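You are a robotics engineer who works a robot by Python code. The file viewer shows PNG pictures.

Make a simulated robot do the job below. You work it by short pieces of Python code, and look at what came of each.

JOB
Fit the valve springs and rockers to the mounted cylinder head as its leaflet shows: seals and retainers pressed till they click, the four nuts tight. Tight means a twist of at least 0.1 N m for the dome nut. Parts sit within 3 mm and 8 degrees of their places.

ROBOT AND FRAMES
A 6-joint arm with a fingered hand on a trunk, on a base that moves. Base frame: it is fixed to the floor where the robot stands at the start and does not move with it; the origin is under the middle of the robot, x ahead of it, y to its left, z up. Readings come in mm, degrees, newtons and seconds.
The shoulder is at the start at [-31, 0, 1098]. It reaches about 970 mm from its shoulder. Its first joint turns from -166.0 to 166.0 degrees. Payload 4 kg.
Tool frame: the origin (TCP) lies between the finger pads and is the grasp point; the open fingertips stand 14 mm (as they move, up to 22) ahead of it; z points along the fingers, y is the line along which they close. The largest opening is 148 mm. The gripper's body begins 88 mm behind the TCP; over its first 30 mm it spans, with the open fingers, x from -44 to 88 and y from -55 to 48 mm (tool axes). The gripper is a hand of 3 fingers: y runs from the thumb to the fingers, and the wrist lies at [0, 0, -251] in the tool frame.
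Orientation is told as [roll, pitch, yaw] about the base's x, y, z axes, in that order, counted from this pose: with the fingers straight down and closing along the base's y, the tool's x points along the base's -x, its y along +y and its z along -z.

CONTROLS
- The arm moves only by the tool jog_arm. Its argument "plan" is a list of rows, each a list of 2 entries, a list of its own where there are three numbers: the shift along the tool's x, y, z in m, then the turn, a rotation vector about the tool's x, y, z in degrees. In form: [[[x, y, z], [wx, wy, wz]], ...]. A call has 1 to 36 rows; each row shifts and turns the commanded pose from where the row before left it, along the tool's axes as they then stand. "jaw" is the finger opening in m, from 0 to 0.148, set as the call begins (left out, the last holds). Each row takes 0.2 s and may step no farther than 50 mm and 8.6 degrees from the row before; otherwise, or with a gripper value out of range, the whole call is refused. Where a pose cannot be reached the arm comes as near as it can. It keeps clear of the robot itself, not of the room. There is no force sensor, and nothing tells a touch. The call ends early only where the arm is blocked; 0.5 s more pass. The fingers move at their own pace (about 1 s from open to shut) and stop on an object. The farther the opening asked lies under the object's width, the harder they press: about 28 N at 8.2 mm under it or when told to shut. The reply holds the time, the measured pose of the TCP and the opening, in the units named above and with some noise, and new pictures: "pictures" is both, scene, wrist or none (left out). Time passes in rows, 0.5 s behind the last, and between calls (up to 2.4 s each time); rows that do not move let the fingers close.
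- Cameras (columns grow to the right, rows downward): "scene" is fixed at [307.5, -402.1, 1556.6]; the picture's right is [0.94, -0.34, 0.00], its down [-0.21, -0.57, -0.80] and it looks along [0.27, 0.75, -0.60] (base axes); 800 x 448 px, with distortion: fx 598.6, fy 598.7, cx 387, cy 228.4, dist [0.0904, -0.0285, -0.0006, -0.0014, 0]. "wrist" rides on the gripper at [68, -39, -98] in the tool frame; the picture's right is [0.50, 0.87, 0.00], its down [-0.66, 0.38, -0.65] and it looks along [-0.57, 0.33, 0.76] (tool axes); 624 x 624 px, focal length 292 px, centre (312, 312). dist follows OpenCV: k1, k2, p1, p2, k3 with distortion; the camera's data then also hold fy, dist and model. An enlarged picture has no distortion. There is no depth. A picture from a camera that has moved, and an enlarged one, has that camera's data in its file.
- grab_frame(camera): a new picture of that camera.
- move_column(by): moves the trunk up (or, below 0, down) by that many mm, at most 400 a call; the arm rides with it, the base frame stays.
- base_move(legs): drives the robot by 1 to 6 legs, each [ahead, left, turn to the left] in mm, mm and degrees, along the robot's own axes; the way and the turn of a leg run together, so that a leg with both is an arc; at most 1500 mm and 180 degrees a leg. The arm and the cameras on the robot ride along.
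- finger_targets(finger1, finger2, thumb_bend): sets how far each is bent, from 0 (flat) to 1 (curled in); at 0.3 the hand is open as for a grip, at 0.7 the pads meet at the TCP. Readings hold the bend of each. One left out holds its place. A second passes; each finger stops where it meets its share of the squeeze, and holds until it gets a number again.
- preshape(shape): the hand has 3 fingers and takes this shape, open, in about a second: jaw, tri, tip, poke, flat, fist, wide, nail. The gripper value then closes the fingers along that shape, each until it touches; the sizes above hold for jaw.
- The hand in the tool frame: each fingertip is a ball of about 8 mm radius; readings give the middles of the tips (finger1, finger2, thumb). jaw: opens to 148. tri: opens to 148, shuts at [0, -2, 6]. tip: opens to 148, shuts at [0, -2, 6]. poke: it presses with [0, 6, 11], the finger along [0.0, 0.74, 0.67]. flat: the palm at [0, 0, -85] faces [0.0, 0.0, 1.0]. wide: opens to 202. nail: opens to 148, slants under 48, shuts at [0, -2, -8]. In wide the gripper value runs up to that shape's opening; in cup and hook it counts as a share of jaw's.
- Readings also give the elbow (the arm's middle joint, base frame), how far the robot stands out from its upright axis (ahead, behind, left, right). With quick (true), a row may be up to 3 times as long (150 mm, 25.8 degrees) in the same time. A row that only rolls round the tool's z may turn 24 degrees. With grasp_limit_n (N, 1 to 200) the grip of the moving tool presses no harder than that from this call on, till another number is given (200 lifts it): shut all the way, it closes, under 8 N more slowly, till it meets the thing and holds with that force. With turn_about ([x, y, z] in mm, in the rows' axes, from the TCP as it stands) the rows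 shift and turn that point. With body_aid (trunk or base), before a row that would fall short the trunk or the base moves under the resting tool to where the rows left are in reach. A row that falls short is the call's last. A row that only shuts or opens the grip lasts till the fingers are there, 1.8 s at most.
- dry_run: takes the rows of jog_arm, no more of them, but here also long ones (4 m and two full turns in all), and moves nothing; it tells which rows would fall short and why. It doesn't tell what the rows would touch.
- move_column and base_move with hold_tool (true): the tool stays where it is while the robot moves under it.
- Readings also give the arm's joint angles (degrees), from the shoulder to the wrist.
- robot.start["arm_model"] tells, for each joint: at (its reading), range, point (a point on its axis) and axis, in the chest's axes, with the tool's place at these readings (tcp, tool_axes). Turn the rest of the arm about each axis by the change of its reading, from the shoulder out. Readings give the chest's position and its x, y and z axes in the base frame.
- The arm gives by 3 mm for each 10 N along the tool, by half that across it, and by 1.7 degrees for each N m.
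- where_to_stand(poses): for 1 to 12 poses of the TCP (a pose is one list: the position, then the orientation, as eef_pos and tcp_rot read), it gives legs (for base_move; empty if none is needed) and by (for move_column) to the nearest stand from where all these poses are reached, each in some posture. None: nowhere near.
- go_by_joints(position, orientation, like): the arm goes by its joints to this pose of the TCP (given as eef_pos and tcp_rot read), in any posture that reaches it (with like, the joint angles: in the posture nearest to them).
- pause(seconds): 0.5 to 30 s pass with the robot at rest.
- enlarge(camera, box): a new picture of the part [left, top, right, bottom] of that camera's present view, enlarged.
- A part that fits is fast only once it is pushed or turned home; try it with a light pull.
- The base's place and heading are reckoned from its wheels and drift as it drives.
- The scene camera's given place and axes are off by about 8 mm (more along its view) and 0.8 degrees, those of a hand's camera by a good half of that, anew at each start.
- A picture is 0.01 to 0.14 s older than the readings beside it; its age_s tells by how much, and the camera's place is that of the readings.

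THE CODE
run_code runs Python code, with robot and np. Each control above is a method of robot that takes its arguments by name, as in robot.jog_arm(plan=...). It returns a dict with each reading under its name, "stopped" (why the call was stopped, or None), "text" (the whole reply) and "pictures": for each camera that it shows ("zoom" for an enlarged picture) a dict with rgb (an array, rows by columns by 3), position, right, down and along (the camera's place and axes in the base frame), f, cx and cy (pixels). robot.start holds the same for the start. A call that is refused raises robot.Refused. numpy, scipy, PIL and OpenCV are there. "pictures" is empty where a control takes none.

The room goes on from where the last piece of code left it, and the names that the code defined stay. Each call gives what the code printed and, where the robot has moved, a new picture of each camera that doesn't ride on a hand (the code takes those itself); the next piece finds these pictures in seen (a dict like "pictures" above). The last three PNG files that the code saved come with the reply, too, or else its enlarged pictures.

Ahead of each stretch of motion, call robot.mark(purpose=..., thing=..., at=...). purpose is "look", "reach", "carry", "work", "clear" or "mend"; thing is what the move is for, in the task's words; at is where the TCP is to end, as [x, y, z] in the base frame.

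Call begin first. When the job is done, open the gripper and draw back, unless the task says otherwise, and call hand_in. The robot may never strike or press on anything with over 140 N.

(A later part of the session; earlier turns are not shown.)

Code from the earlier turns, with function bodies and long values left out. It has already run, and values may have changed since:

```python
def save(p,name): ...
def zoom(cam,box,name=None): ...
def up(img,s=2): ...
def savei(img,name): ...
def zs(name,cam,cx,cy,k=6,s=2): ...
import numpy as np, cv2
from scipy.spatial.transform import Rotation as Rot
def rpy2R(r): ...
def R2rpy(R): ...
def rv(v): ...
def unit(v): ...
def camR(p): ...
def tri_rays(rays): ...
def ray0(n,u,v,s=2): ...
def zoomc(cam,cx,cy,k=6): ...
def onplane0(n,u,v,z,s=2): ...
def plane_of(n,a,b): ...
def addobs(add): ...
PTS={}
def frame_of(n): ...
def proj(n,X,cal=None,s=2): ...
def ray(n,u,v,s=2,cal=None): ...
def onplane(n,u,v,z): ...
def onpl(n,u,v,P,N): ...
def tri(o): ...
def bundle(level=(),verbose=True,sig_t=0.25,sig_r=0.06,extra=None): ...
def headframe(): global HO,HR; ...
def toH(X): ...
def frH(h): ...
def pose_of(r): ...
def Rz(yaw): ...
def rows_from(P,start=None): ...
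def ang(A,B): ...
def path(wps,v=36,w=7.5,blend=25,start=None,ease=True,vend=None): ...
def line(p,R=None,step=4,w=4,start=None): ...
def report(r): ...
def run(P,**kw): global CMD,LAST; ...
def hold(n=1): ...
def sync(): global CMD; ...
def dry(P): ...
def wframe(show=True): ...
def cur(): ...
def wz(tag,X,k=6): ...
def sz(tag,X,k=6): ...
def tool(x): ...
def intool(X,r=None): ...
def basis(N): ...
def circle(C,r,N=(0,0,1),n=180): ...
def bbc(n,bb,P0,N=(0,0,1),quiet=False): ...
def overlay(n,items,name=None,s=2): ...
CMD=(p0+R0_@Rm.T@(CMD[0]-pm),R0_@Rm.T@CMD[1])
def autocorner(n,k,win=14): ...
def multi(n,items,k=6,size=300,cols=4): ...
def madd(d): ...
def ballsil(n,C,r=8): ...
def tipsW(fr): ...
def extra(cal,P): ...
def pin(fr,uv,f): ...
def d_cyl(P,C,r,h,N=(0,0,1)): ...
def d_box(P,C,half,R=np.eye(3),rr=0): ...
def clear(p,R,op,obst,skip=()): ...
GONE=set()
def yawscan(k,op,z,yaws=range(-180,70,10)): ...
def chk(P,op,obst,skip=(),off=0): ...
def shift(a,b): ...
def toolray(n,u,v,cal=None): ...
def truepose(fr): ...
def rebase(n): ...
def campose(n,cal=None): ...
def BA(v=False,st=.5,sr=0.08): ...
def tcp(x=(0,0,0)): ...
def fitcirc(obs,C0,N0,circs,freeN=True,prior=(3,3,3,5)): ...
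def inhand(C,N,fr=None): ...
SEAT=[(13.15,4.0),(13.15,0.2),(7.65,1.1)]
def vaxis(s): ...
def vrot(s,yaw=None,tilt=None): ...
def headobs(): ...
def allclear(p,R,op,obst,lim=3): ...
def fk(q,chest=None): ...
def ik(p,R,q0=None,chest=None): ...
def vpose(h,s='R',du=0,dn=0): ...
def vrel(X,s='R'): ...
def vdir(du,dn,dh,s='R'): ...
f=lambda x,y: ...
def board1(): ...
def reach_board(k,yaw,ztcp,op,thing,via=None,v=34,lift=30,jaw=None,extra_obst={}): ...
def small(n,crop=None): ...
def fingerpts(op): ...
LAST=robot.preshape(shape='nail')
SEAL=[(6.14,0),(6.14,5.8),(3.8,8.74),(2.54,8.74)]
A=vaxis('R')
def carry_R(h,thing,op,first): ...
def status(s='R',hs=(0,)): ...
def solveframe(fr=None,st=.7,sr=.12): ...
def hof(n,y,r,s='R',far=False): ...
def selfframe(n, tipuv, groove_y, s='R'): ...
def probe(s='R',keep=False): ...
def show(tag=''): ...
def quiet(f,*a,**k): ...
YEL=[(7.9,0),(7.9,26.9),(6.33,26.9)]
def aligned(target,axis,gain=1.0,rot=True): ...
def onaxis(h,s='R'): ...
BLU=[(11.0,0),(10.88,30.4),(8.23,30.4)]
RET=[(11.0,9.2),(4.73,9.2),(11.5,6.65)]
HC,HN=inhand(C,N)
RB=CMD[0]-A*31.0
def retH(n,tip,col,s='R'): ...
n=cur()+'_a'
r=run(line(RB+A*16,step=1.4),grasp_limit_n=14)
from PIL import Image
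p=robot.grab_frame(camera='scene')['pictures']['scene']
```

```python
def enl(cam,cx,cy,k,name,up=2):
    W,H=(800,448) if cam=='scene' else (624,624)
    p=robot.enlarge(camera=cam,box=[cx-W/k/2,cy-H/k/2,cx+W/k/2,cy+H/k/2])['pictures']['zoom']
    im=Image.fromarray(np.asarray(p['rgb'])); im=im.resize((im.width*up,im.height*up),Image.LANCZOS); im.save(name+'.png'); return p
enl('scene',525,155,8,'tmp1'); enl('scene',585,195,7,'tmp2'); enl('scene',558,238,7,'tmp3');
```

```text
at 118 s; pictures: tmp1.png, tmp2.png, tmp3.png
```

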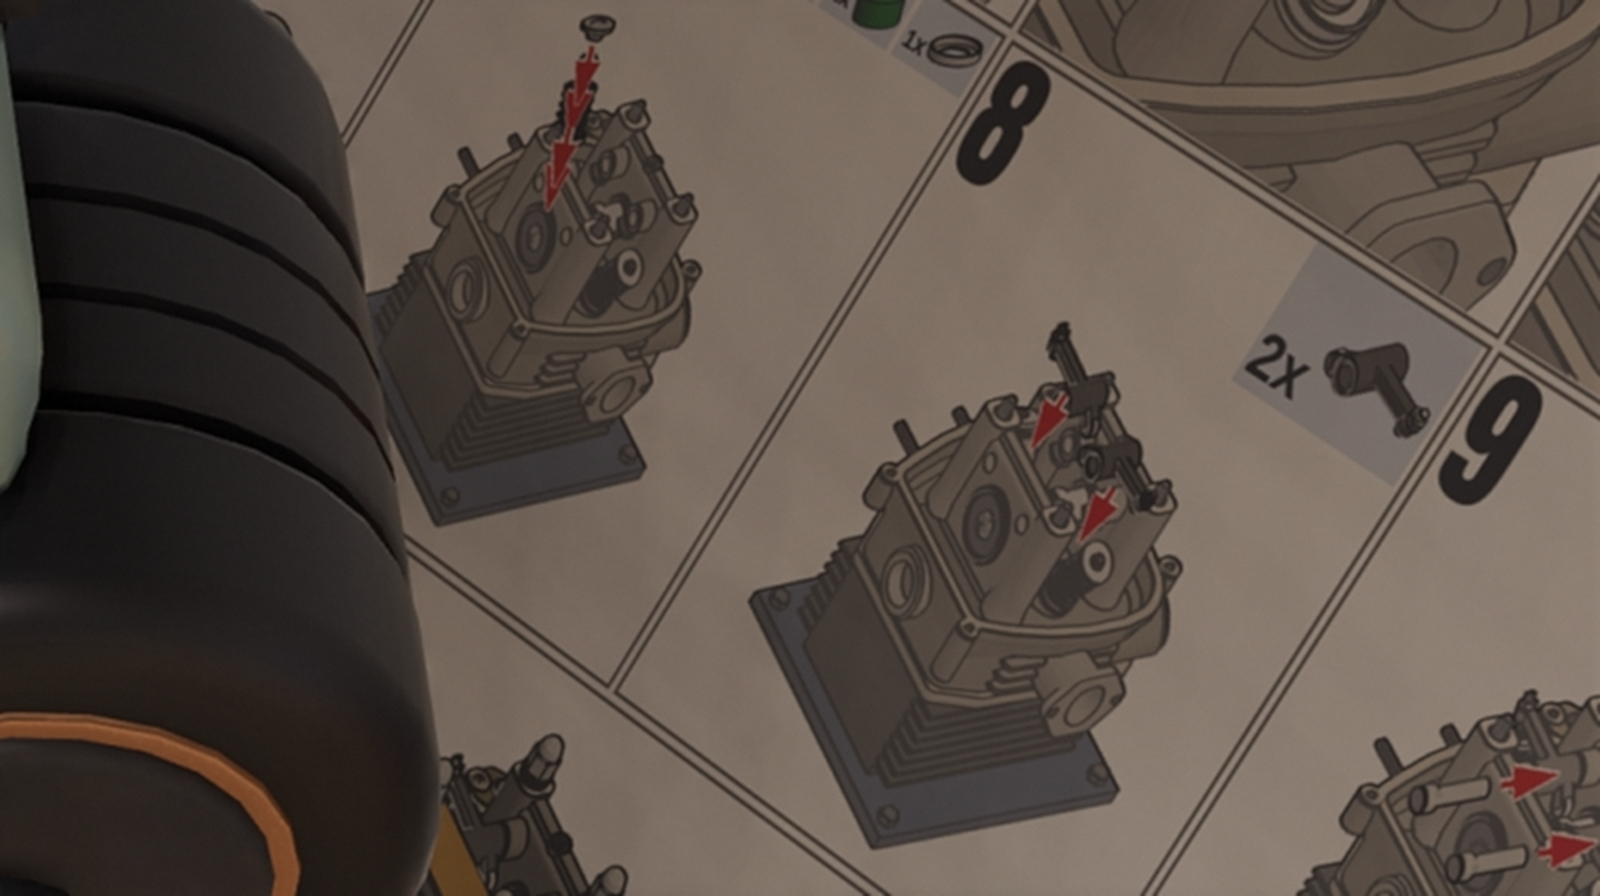

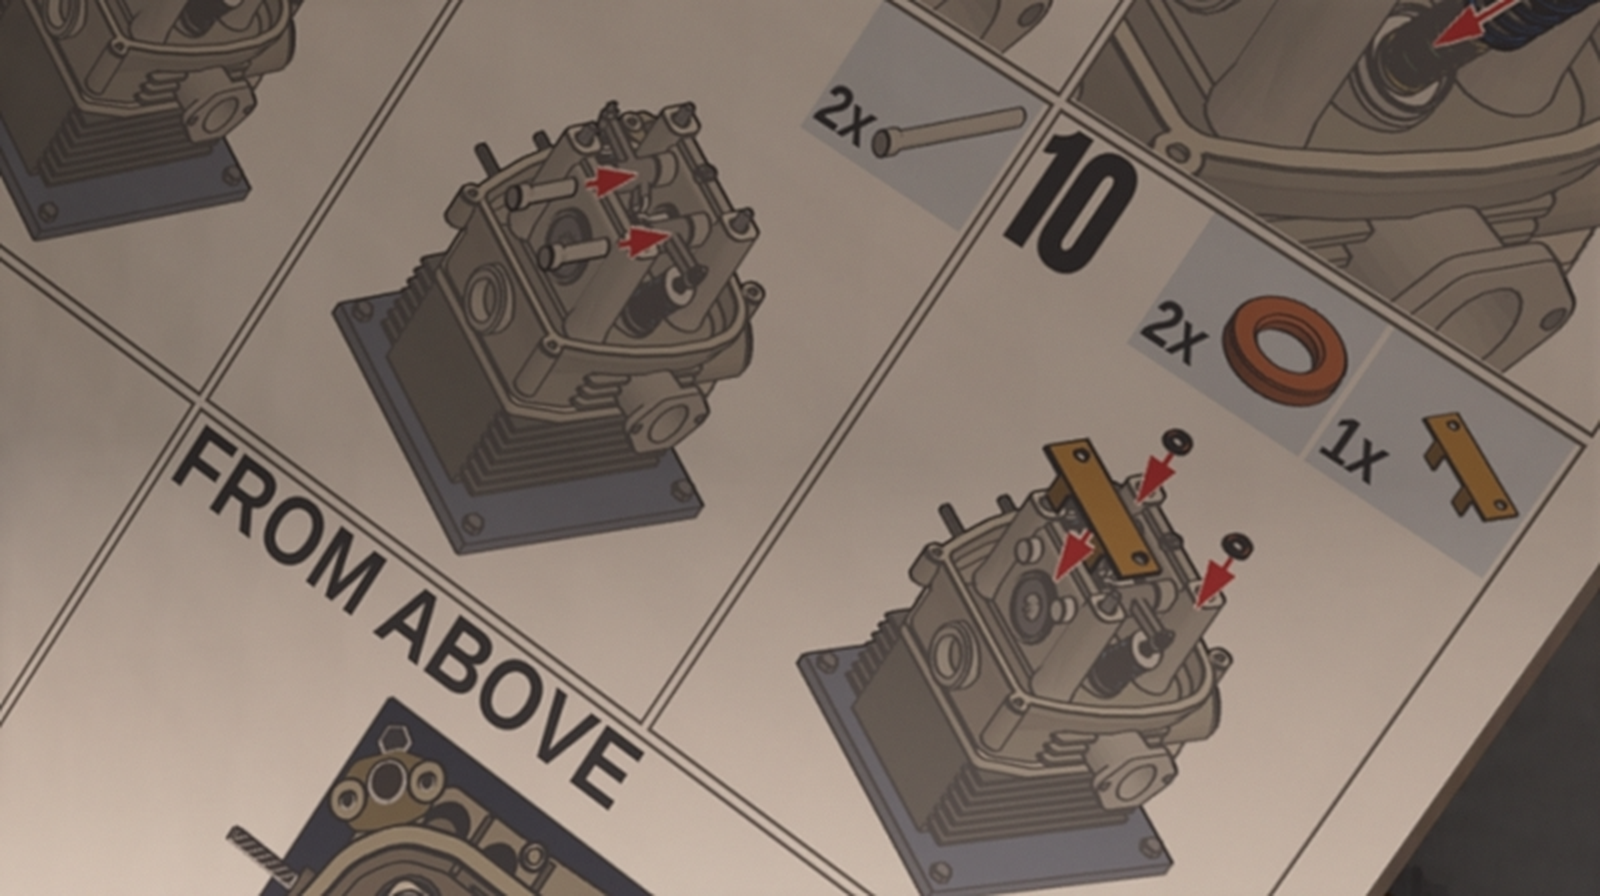

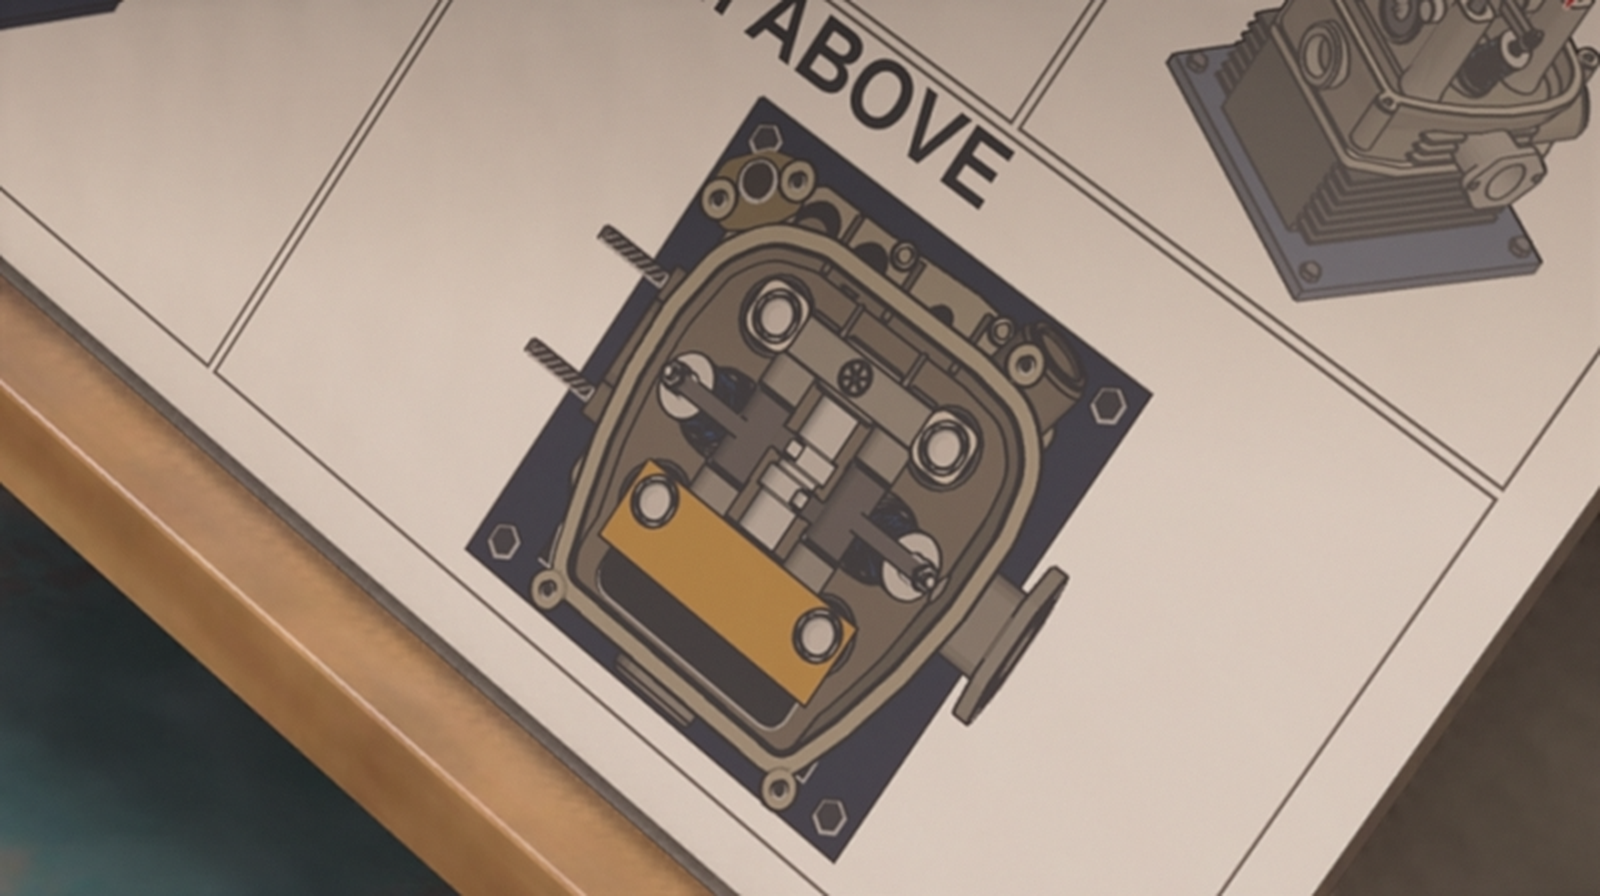

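```python
robot.mark(purpose='work',thing='retainer',at=(RB+A*27.8).tolist())
r=run(line(RB+A*25,CMD[1],step=4.5)+line(RB+A*27.8,CMD[1],step=1.4,start=(RB+A*25,CMD[1])),grasp_limit_n=6)
print(r['fingertips'])
wframe(False); zs(cur()+'_a','wrist',296,306,6,2) if False else None
import inspect
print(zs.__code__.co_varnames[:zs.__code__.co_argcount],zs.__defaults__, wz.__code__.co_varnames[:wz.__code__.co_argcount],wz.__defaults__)
wz('a',PTS['stemR'],6)
```

```text
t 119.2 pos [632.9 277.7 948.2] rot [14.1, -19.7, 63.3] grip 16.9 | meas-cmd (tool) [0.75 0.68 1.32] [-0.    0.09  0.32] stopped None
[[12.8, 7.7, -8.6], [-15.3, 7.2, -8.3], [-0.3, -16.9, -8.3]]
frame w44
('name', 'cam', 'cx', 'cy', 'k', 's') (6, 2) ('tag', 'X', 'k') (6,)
at 120 s; pictures: scene, w44_a.png
```

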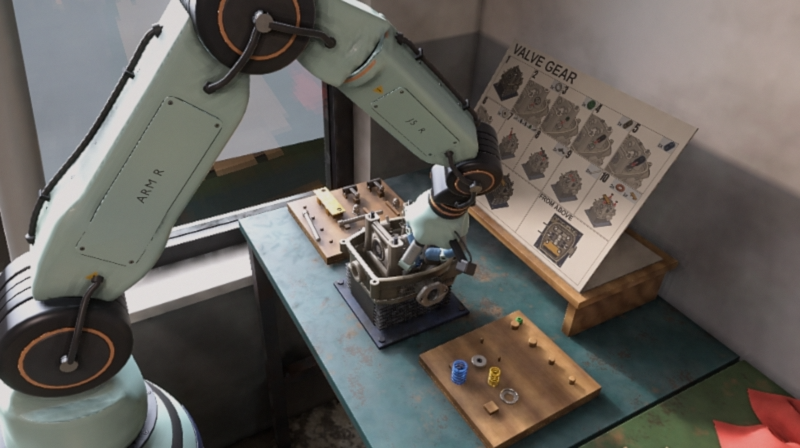

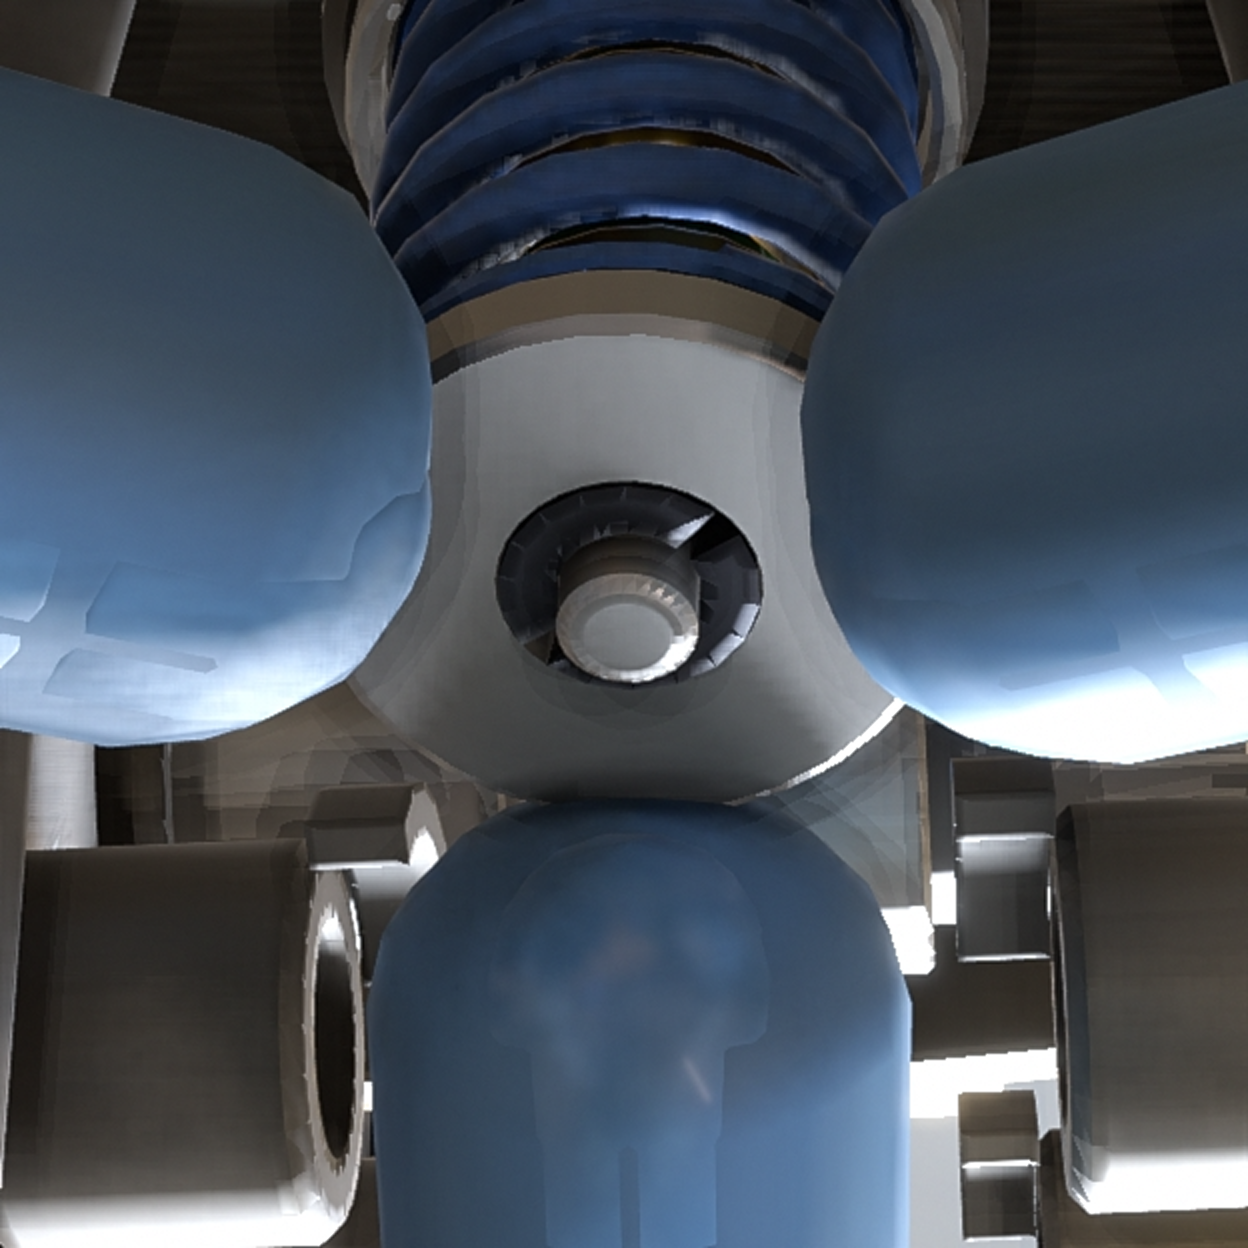

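View /workdir/runs/start0/w42_a.png

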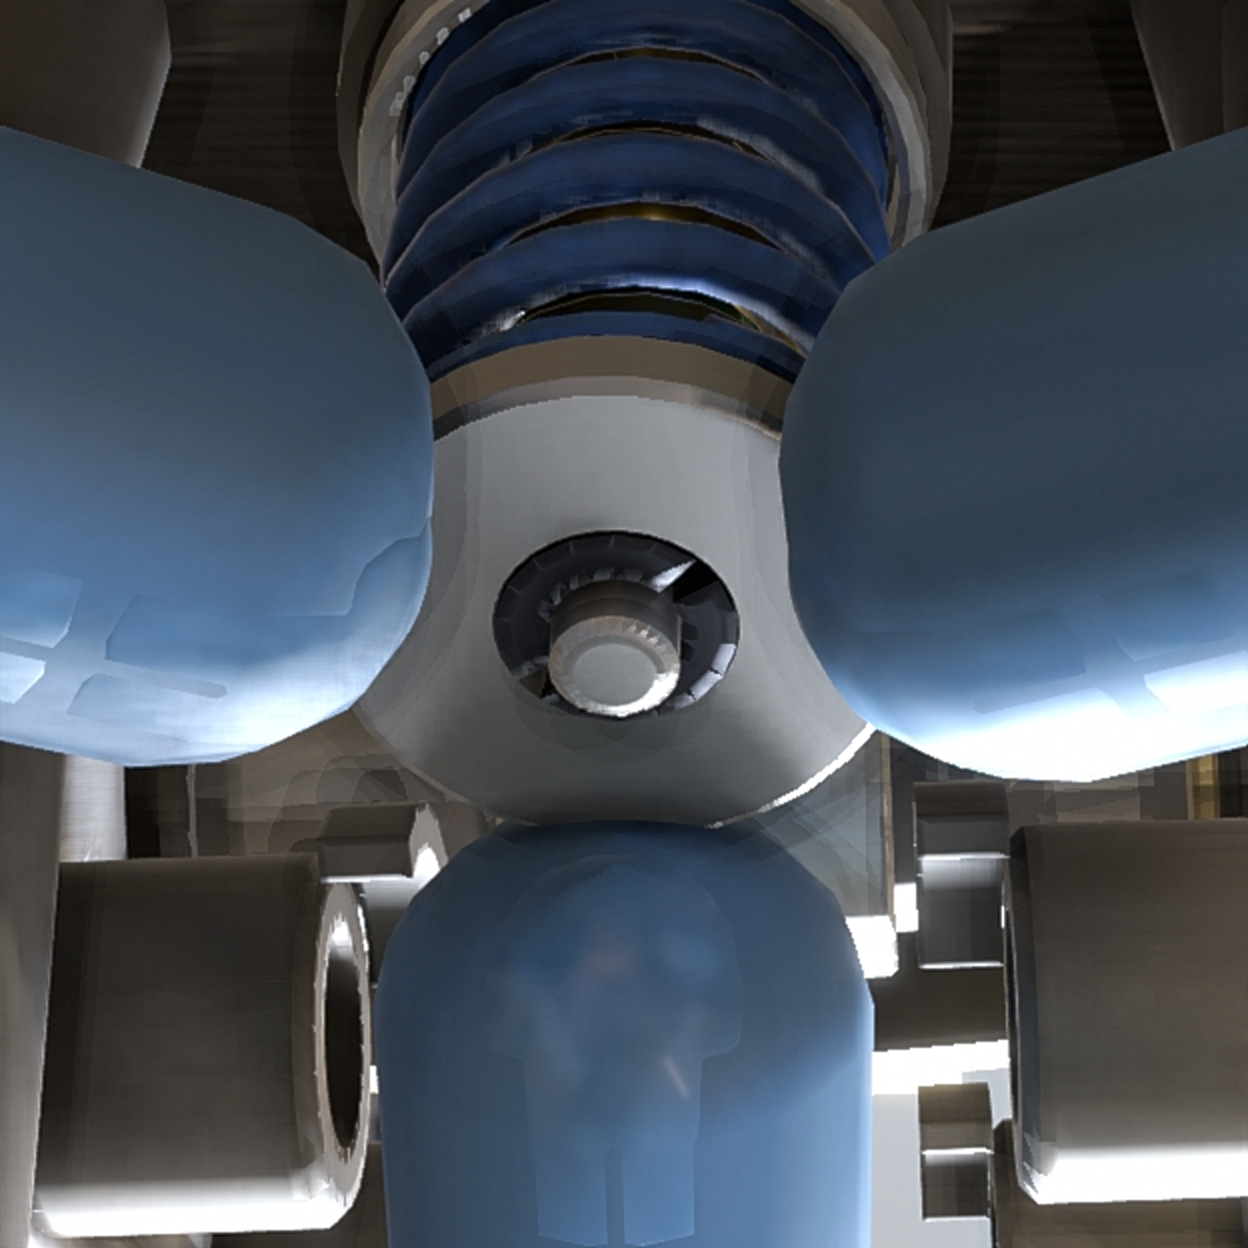

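```python
retH('w44_a',np.array([628,633]),481)
```

```text
true-cmd [ 0.17  0.3  -0.85] retainer top 35.57
at 120 s; pictures: none, as the robot has not moved
```

```python
r=run(line(RB+A*29.4,CMD[1],step=1.6))
print(r['fingertips'])
wframe(False); wz('a',PTS['stemR'],6)
```

```text
t 120.8 pos [631.7 278.8 947.7] rot [14.2, -19.7, 63.3] grip 16.9 | meas-cmd (tool) [0.47 2.05 3.9 ] [-0.1   0.09  0.32] stopped None
[[12.8, 7.7, -8.6], [-14.6, 6.7, -8.0], [-0.3, -16.9, -8.3]]
frame w45
at 121 s; pictures: scene, w45_a.png
```

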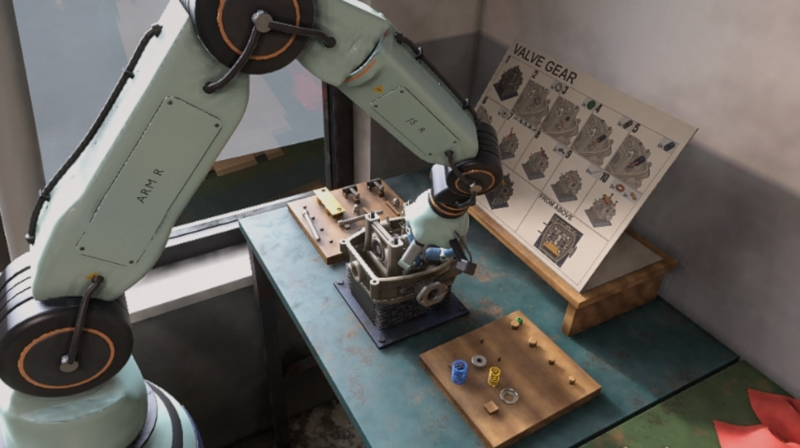

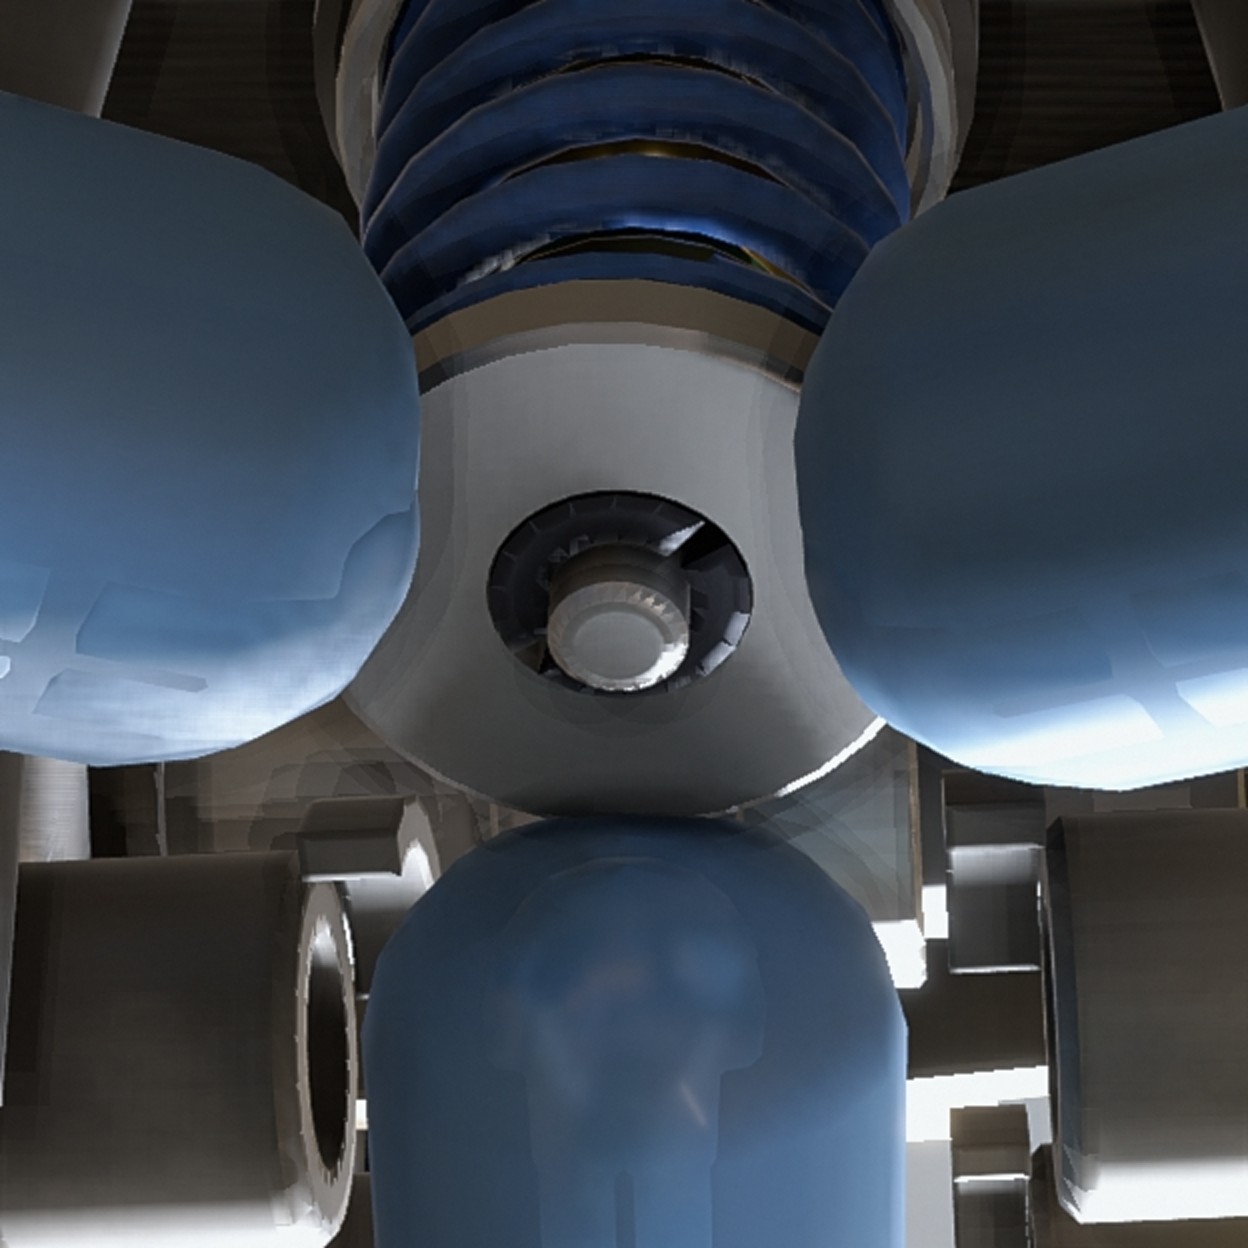

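```python
retH('w45_a',np.array([618,642]),491)
```

```text
true-cmd [-0.13  0.3  -1.4 ] retainer top 35.58
at 121 s; pictures: none, as the robot has not moved
```

```python
print(SEAT,SEAL,YEL,BLU,RET)
enl('scene',558,238,12,'tmp3'); enl('scene',538,166,14,'tmp1'); enl('scene',497,116,12,'tmp2');
```

```text
[(13.15, 4.0), (13.15, 0.2), (7.65, 1.1)] [(6.14, 0), (6.14, 5.8), (3.8, 8.74), (2.54, 8.74)] [(7.9, 0), (7.9, 26.9), (6.33, 26.9)] [(11.0, 0), (10.88, 30.4), (8.23, 30.4)] [(11.0, 9.2), (4.73, 9.2), (11.5, 6.65)]
at 121 s; pictures: tmp3.png, tmp1.png, tmp2.png
```

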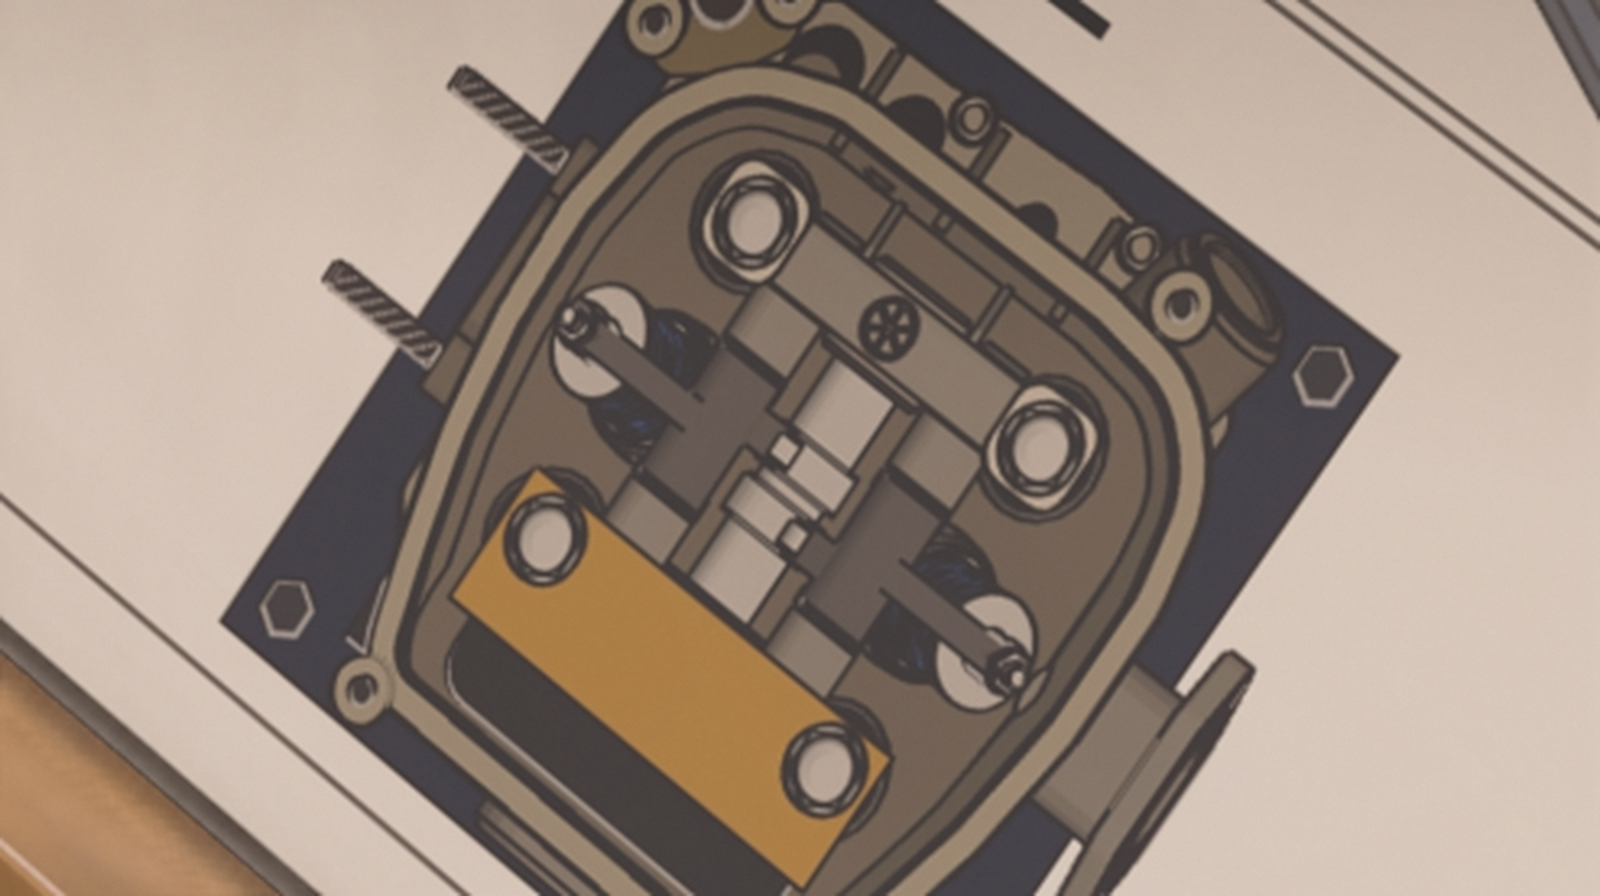

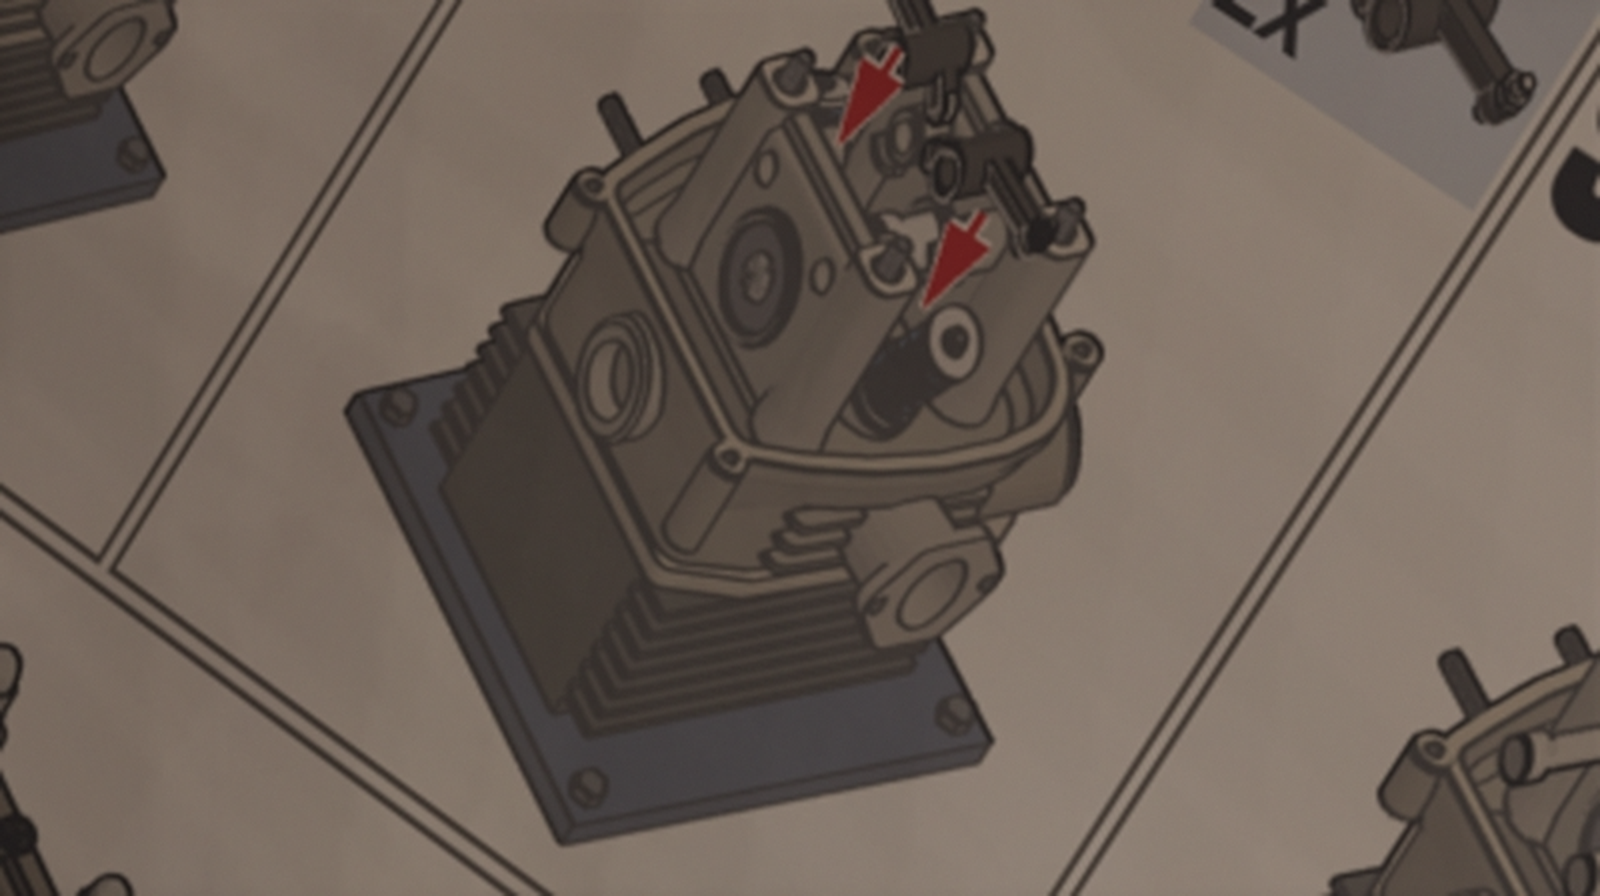

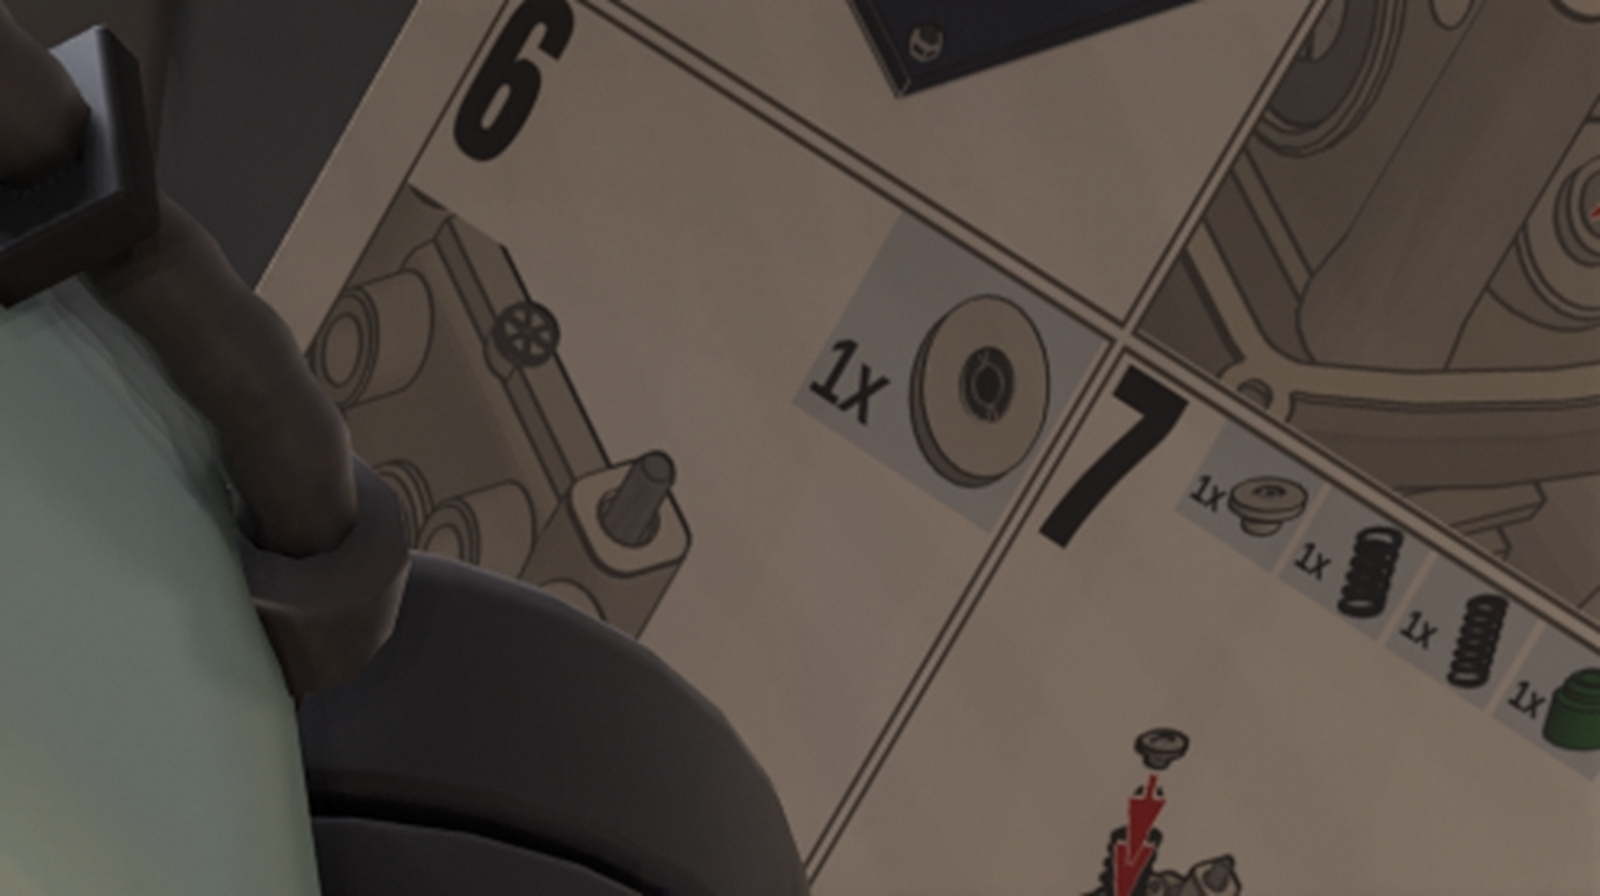

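```python
GONE=set(GONE)|{'retB'}
p0=CMD[0].copy(); R0=CMD[1].copy()
mid=np.array([668,172,975.])
P=hold(2)+path([(p0+A*14,R0),(p0+A*38,R0),(mid,Rz(38))],v=34,blend=18)
print(chk(P[3:],30,{**headobs(),**board1()}))
robot.mark(purpose='clear',thing='retainer',at=mid.tolist())
r=run(P,jaw=0.030)
sz('v',PTS['stemR'],6)
```

```text
rows 7 least clearance (10.7, 'bossFR:f1.0', 0)
10.7
t 123.0 pos [638.6 257.7 982.6] rot [13.9, -19.4, 66.6] grip 29.1 | meas-cmd (tool) [-87.1    5.56  25.49] [ -4.99 -15.19 -35.39] stopped None
s15_v
at 123 s; pictures: scene, s15_v.png
```

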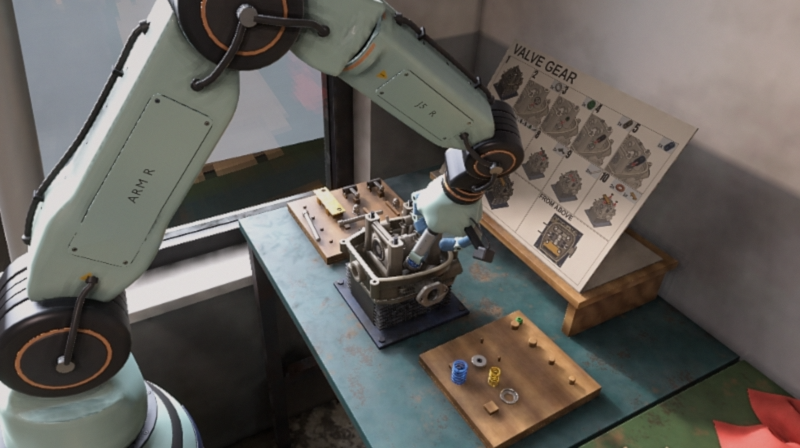

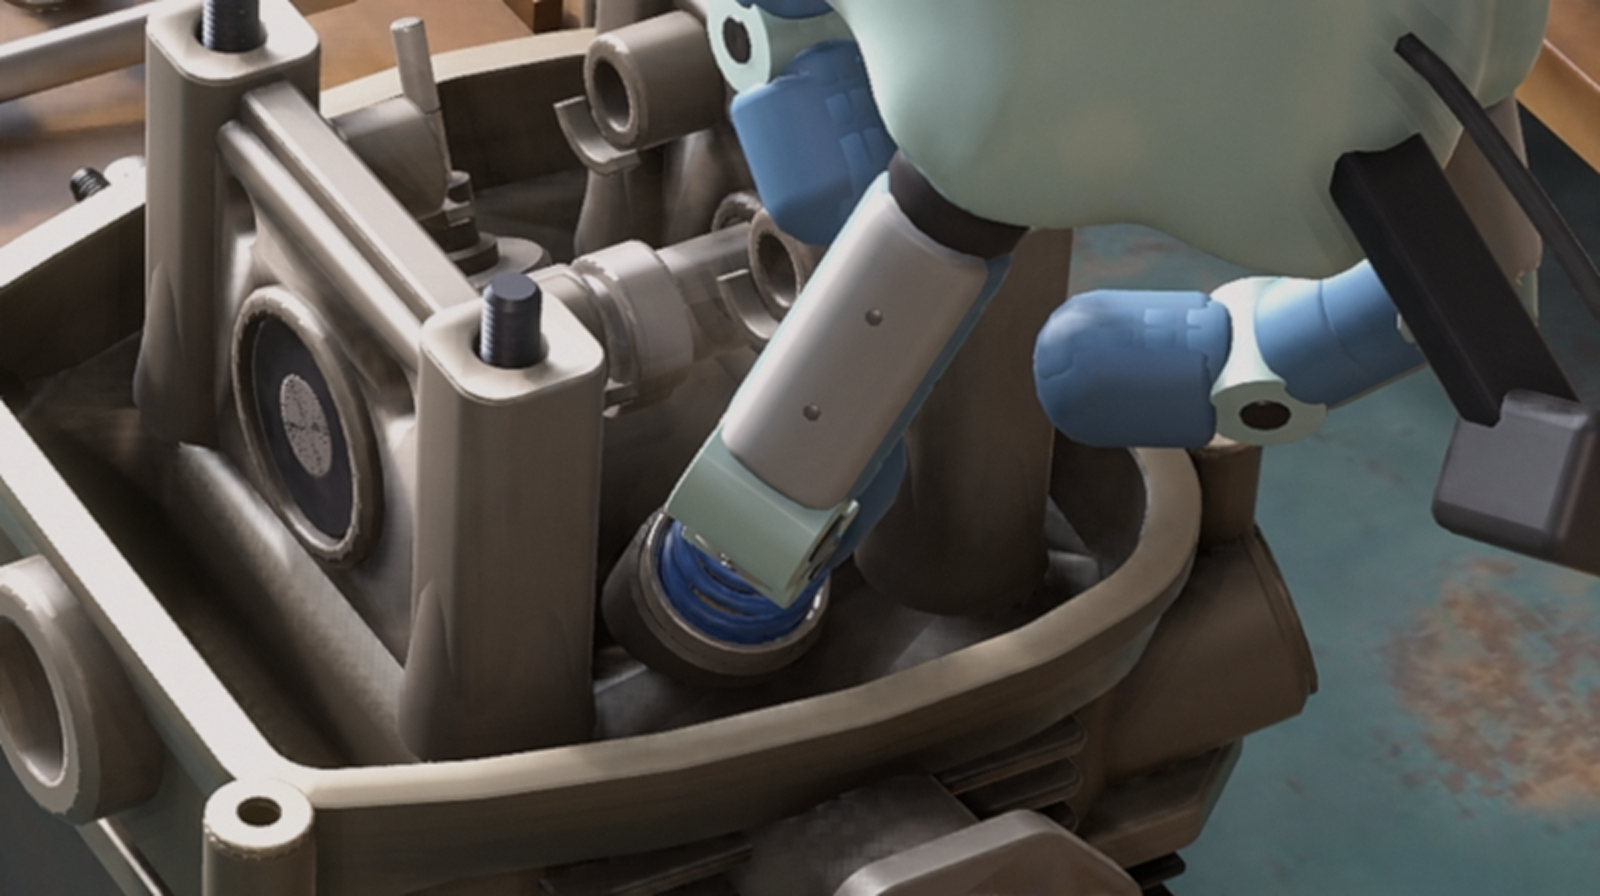

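```python
print(r['text']); 
for i,(p,R) in enumerate(P): print(i,p.round(1),ik(p,R))
```

```text
time_s: 123.0
eef_pos: [638.6, 257.7, 982.6]
tcp_rot: [13.9, -19.4, 66.6]
grip_width: 29.1
shape: nail
bend: [0.67, 0.67, 0.55]
fingertips: [[19.9, 10.8, -7.2], [-19.9, 11.1, -8.0], [-0.1, -23.0, -7.9]]
joint angles: [-3.1, 19.9, 0.0, 101.8, 27.5, 57.1, -172.3]
elbow: [372.7, 142.9, 1405.5]
out of reach, approached as far as the arm can: row 5 (row 5: joint 6 at its end (1 is at the shoulder); short by 13.0 mm and 5.0 degrees)
joints allow a turn about the tool's z of: [340.0, 0.0]
trunk travel left (down, up): [-250.0, 67.0]
robot x, y, heading: [194.5, 128.7, 0.2]
stands out: [523.0, 293.0, 344.0, 260.0]
chest position: [132.8, 131.3, 1102.8]
chest axes: [[0.988, 0.0039, -0.1543], [-0.0039, 1.0, -0.0001], [0.1543, 0.0007, 0.988]]
0 [634.  276.9 951. ] (array([  -5.2,   21.7,    0. ,  105.3,   30.8,   50.5, -171.9]), 0.0)
1 [634.  276.9 951. ] (array([  -5.2,   21.7,    0. ,  105.3,   30.8,   50.5, -171.9]), 0.0)
2 [634.8 271.6 962.6] (array([  -4.5,   20.7,    0. ,  104.8,   30.1,   52.1, -171.4]), 0.0)
3 [637.6 258.2 982.9] (array([  -3. ,   19.4,    0. ,  102.8,   28.6,   56.2, -172.2]), 0.0)
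4 [642.9 242.7 983.3] (array([  -1.4,   21.3,    0. ,   99.3,   26.6,   60.4, -177.7]), 0.0)
5 [648.7 226.4 981.4] (array([   0. ,   23.7,    0. ,   95.5,   24.4,   64.6, -183.7]), 0.0)
6 [654.3 210.6 979.5] (array([   1.1,   26. ,    0. ,   91.7,   22. ,   68.4, -189.4]), 0.0)
7 [659.9 194.8 977.7] (array([   2.1,   28.2,    0. ,   87.9,   19.6,   72.1, -195.1]), 0.0)
8 [665.6 178.8 975.8] (array([   2.8,   30.5,    0. ,   84.1,   17. ,   75.5, -200.9]), 0.0)
9 [668. 172. 975.] (array([   3.1,   31.4,    0. ,   82.5,   15.9,   76.9, -203.3]), 0.0)
at 123 s; pictures: none, as the robot has not moved
```

```python
import types, dis
used={}
for k,v in list(globals().items()):
    if isinstance(v,types.FunctionType) and v.__globals__ is globals():
        def names(c):
            s=set(i.argval for i in dis.get_instructions(c) if i.opname in('LOAD_GLOBAL','STORE_GLOBAL'))
            for x in c.co_consts:
                if isinstance(x,types.CodeType): s|=names(x)
            return s
        for n in names(v.__code__):
            if n in globals() and not isinstance(globals()[n],(types.FunctionType,types.ModuleType,type)): used.setdefault(n,[]).append(k)
print(used)
dis.dis(Rz)
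dis.dis(sync)
```

```text
{'robot': ['zoom', 'run', 'dry', 'wframe', 'reach_board', 'carry_R', 'enl'], 'Z': ['zs', 'ray0', 'campose', 'proj', 'ray', 'wframe', 'sz', 'overlay', 'autocorner', 'multi', 'toolray', 'rebase', 'small'], 'R0': ['rpy2R', 'R2rpy'], 'OBS': ['addobs', 'bundle', 'autocorner', 'madd', 'solveframe'], 'CAL': ['campose', 'bundle', 'truepose', 'toolray', 'pin', 'solveframe', 'selfframe', 'retH'], 'SIG': ['bundle', 'solveframe'], 'PTS': ['bundle', 'headframe', 'yawscan', 'vpose', 'vrel', '_b1', 'reach_board', 'status', 'solveframe', 'hof', 'selfframe', 'onaxis', 'retH'], 'HO': ['headframe', 'toH', 'frH'], 'HR': ['headframe', 'toH', 'frH', 'vaxis', 'vrot', 'vpose', 'vrel', 'vdir', 'selfframe', 'retH'], 'CMD': ['rows_from', 'path', 'line', 'report', 'run', 'hold', 'sync', 'wframe', 'chk', 'tcp', 'status'], 'LOG': ['run'], 'LAST': ['run', 'sync', 'wframe', 'tool', 'intool', 'f', 'fk', 'ik', 'show'], 'READ': ['wframe', 'tipsW', 'extra'], 'CMDS': ['wframe', 'rebase', 'aligned'], 'NW': ['wframe', 'cur'], 'NS': ['sz', 'multi'], 'sc': ['sz'], 'HC': ['f', 'vpose', 'status', 'show', 'aligned'], 'RED': ['multi'], 'MR': ['truepose', 'toolray', 'rebase'], 'MT': ['truepose', 'toolray', 'rebase'], 'TANG': ['extra'], 'LEVEL': ['BA'], 'SHAPE': ['fingerpts'], 'c2': ['board1'], 'SC': ['board1'], 'Rs': ['board1'], 'c3': ['board1'], 'TILT': ['vaxis', 'vrot'], 'RIM': ['headobs'], 'AM': ['fk'], 'Rv': ['vpose', 'carry_R'], 'RAD': ['_b1'], 'GONE': ['_b1'], 'ZB': ['_b1'], 'A': ['carry_R'], 'HN': ['status', 'aligned'], 'p': ['full']}
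  4           RESUME                   0
              LOAD_GLOBAL              1 (rpy2R + NULL)
              LOAD_CONST               1 (0)
              LOAD_CONST               1 (0)
              LOAD_FAST                0 (yaw)
              BUILD_LIST               3
              CALL                     1
              RETURN_VALUE
 44           RESUME                   0

 46           LOAD_GLOBAL              1 (pose_of + NULL)
              LOAD_GLOBAL              2 (LAST)
              CALL                     1
              STORE_GLOBAL             2 (CMD)
              RETURN_CONST             0 (None)
at 123 s; pictures: none, as the robot has not moved
```

```python
R0=np.diag([-1.,1,-1]); print(Rz(0))
d=robot.dry_run(plan=[[[0,0,0],[0,0,0]]]); print(d['text'])
Pbad=P
for i in (3,4):
    pm,Rm=pose_of(LAST); print(i,(pm-P[i][0]),np.degrees(Rot.from_matrix(P[i][1].T@Rm).as_rotvec()))
dis.dis(wframe)
```

```text
[[-1.  0.  0.]
 [ 0.  1.  0.]
 [ 0.  0. -1.]]
every row is in reach
fingertips at the last pose, as now bent (base frame): [[621.0, 238.0, 986.0], [636.0, 273.0, 1000.0], [660.0, 245.0, 985.0]]
3 [ 1.01 -0.53 -0.3 ] [-0.36  0.76 -1.12]
4 [-4.31 15.01 -0.69] [ 1.73 -0.65  4.56]
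 50           RESUME                   0

 51           LOAD_GLOBAL              0 (NW)
              LOAD_CONST               1 (0)
              COPY                     2
              COPY                     2
              BINARY_SUBSCR
              LOAD_CONST               2 (1)
              BINARY_OP               13 (+=)
              SWAP                     3
              SWAP                     2
              STORE_SUBSCR
              LOAD_CONST               3 ('w%d')
              LOAD_GLOBAL              0 (NW)
              LOAD_CONST               1 (0)
              BINARY_SUBSCR
              BINARY_OP                6 (%)
              STORE_FAST               1 (n)
              LOAD_GLOBAL              2 (robot)
              LOAD_ATTR                5 (grab_frame + NULL|self)
              LOAD_CONST               4 ('wrist')
              LOAD_CONST               5 (('camera',))
              CALL_KW                  1
              LOAD_CONST               6 ('pictures')
              BINARY_SUBSCR
              LOAD_CONST               4 ('wrist')
              BINARY_SUBSCR
              LOAD_GLOBAL              6 (Z)
              LOAD_FAST                1 (n)
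              STORE_SUBSCR
              LOAD_GLOBAL              8 (LAST)
              LOAD_GLOBAL             10 (READ)
              LOAD_FAST                1 (n)
              STORE_SUBSCR
              LOAD_GLOBAL             12 (CMD)
              LOAD_GLOBAL             14 (CMDS)
              LOAD_FAST                1 (n)
              STORE_SUBSCR

 52           LOAD_FAST                0 (show)
              TO_BOOL
              POP_JUMP_IF_FALSE       34 (to L1)
              LOAD_GLOBAL             17 (savei + NULL)
              LOAD_GLOBAL             19 (up + NULL)
              LOAD_GLOBAL              6 (Z)
              LOAD_FAST                1 (n)
              BINARY_SUBSCR
              LOAD_CONST               7 ('rgb')
              BINARY_SUBSCR
              CALL                     1
              LOAD_FAST                1 (n)
              LOAD_CONST               8 ('.png')
              BINARY_OP                0 (+)
              CALL                     2
              POP_TOP

 53   L1:     LOAD_GLOBAL             21 (print + NULL)
              LOAD_CONST               9 ('frame')
              LOAD_FAST                1 (n)
              CALL                     2
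              POP_TOP
              LOAD_FAST                1 (n)
              RETURN_VALUE
at 123 s; pictures: scene
```

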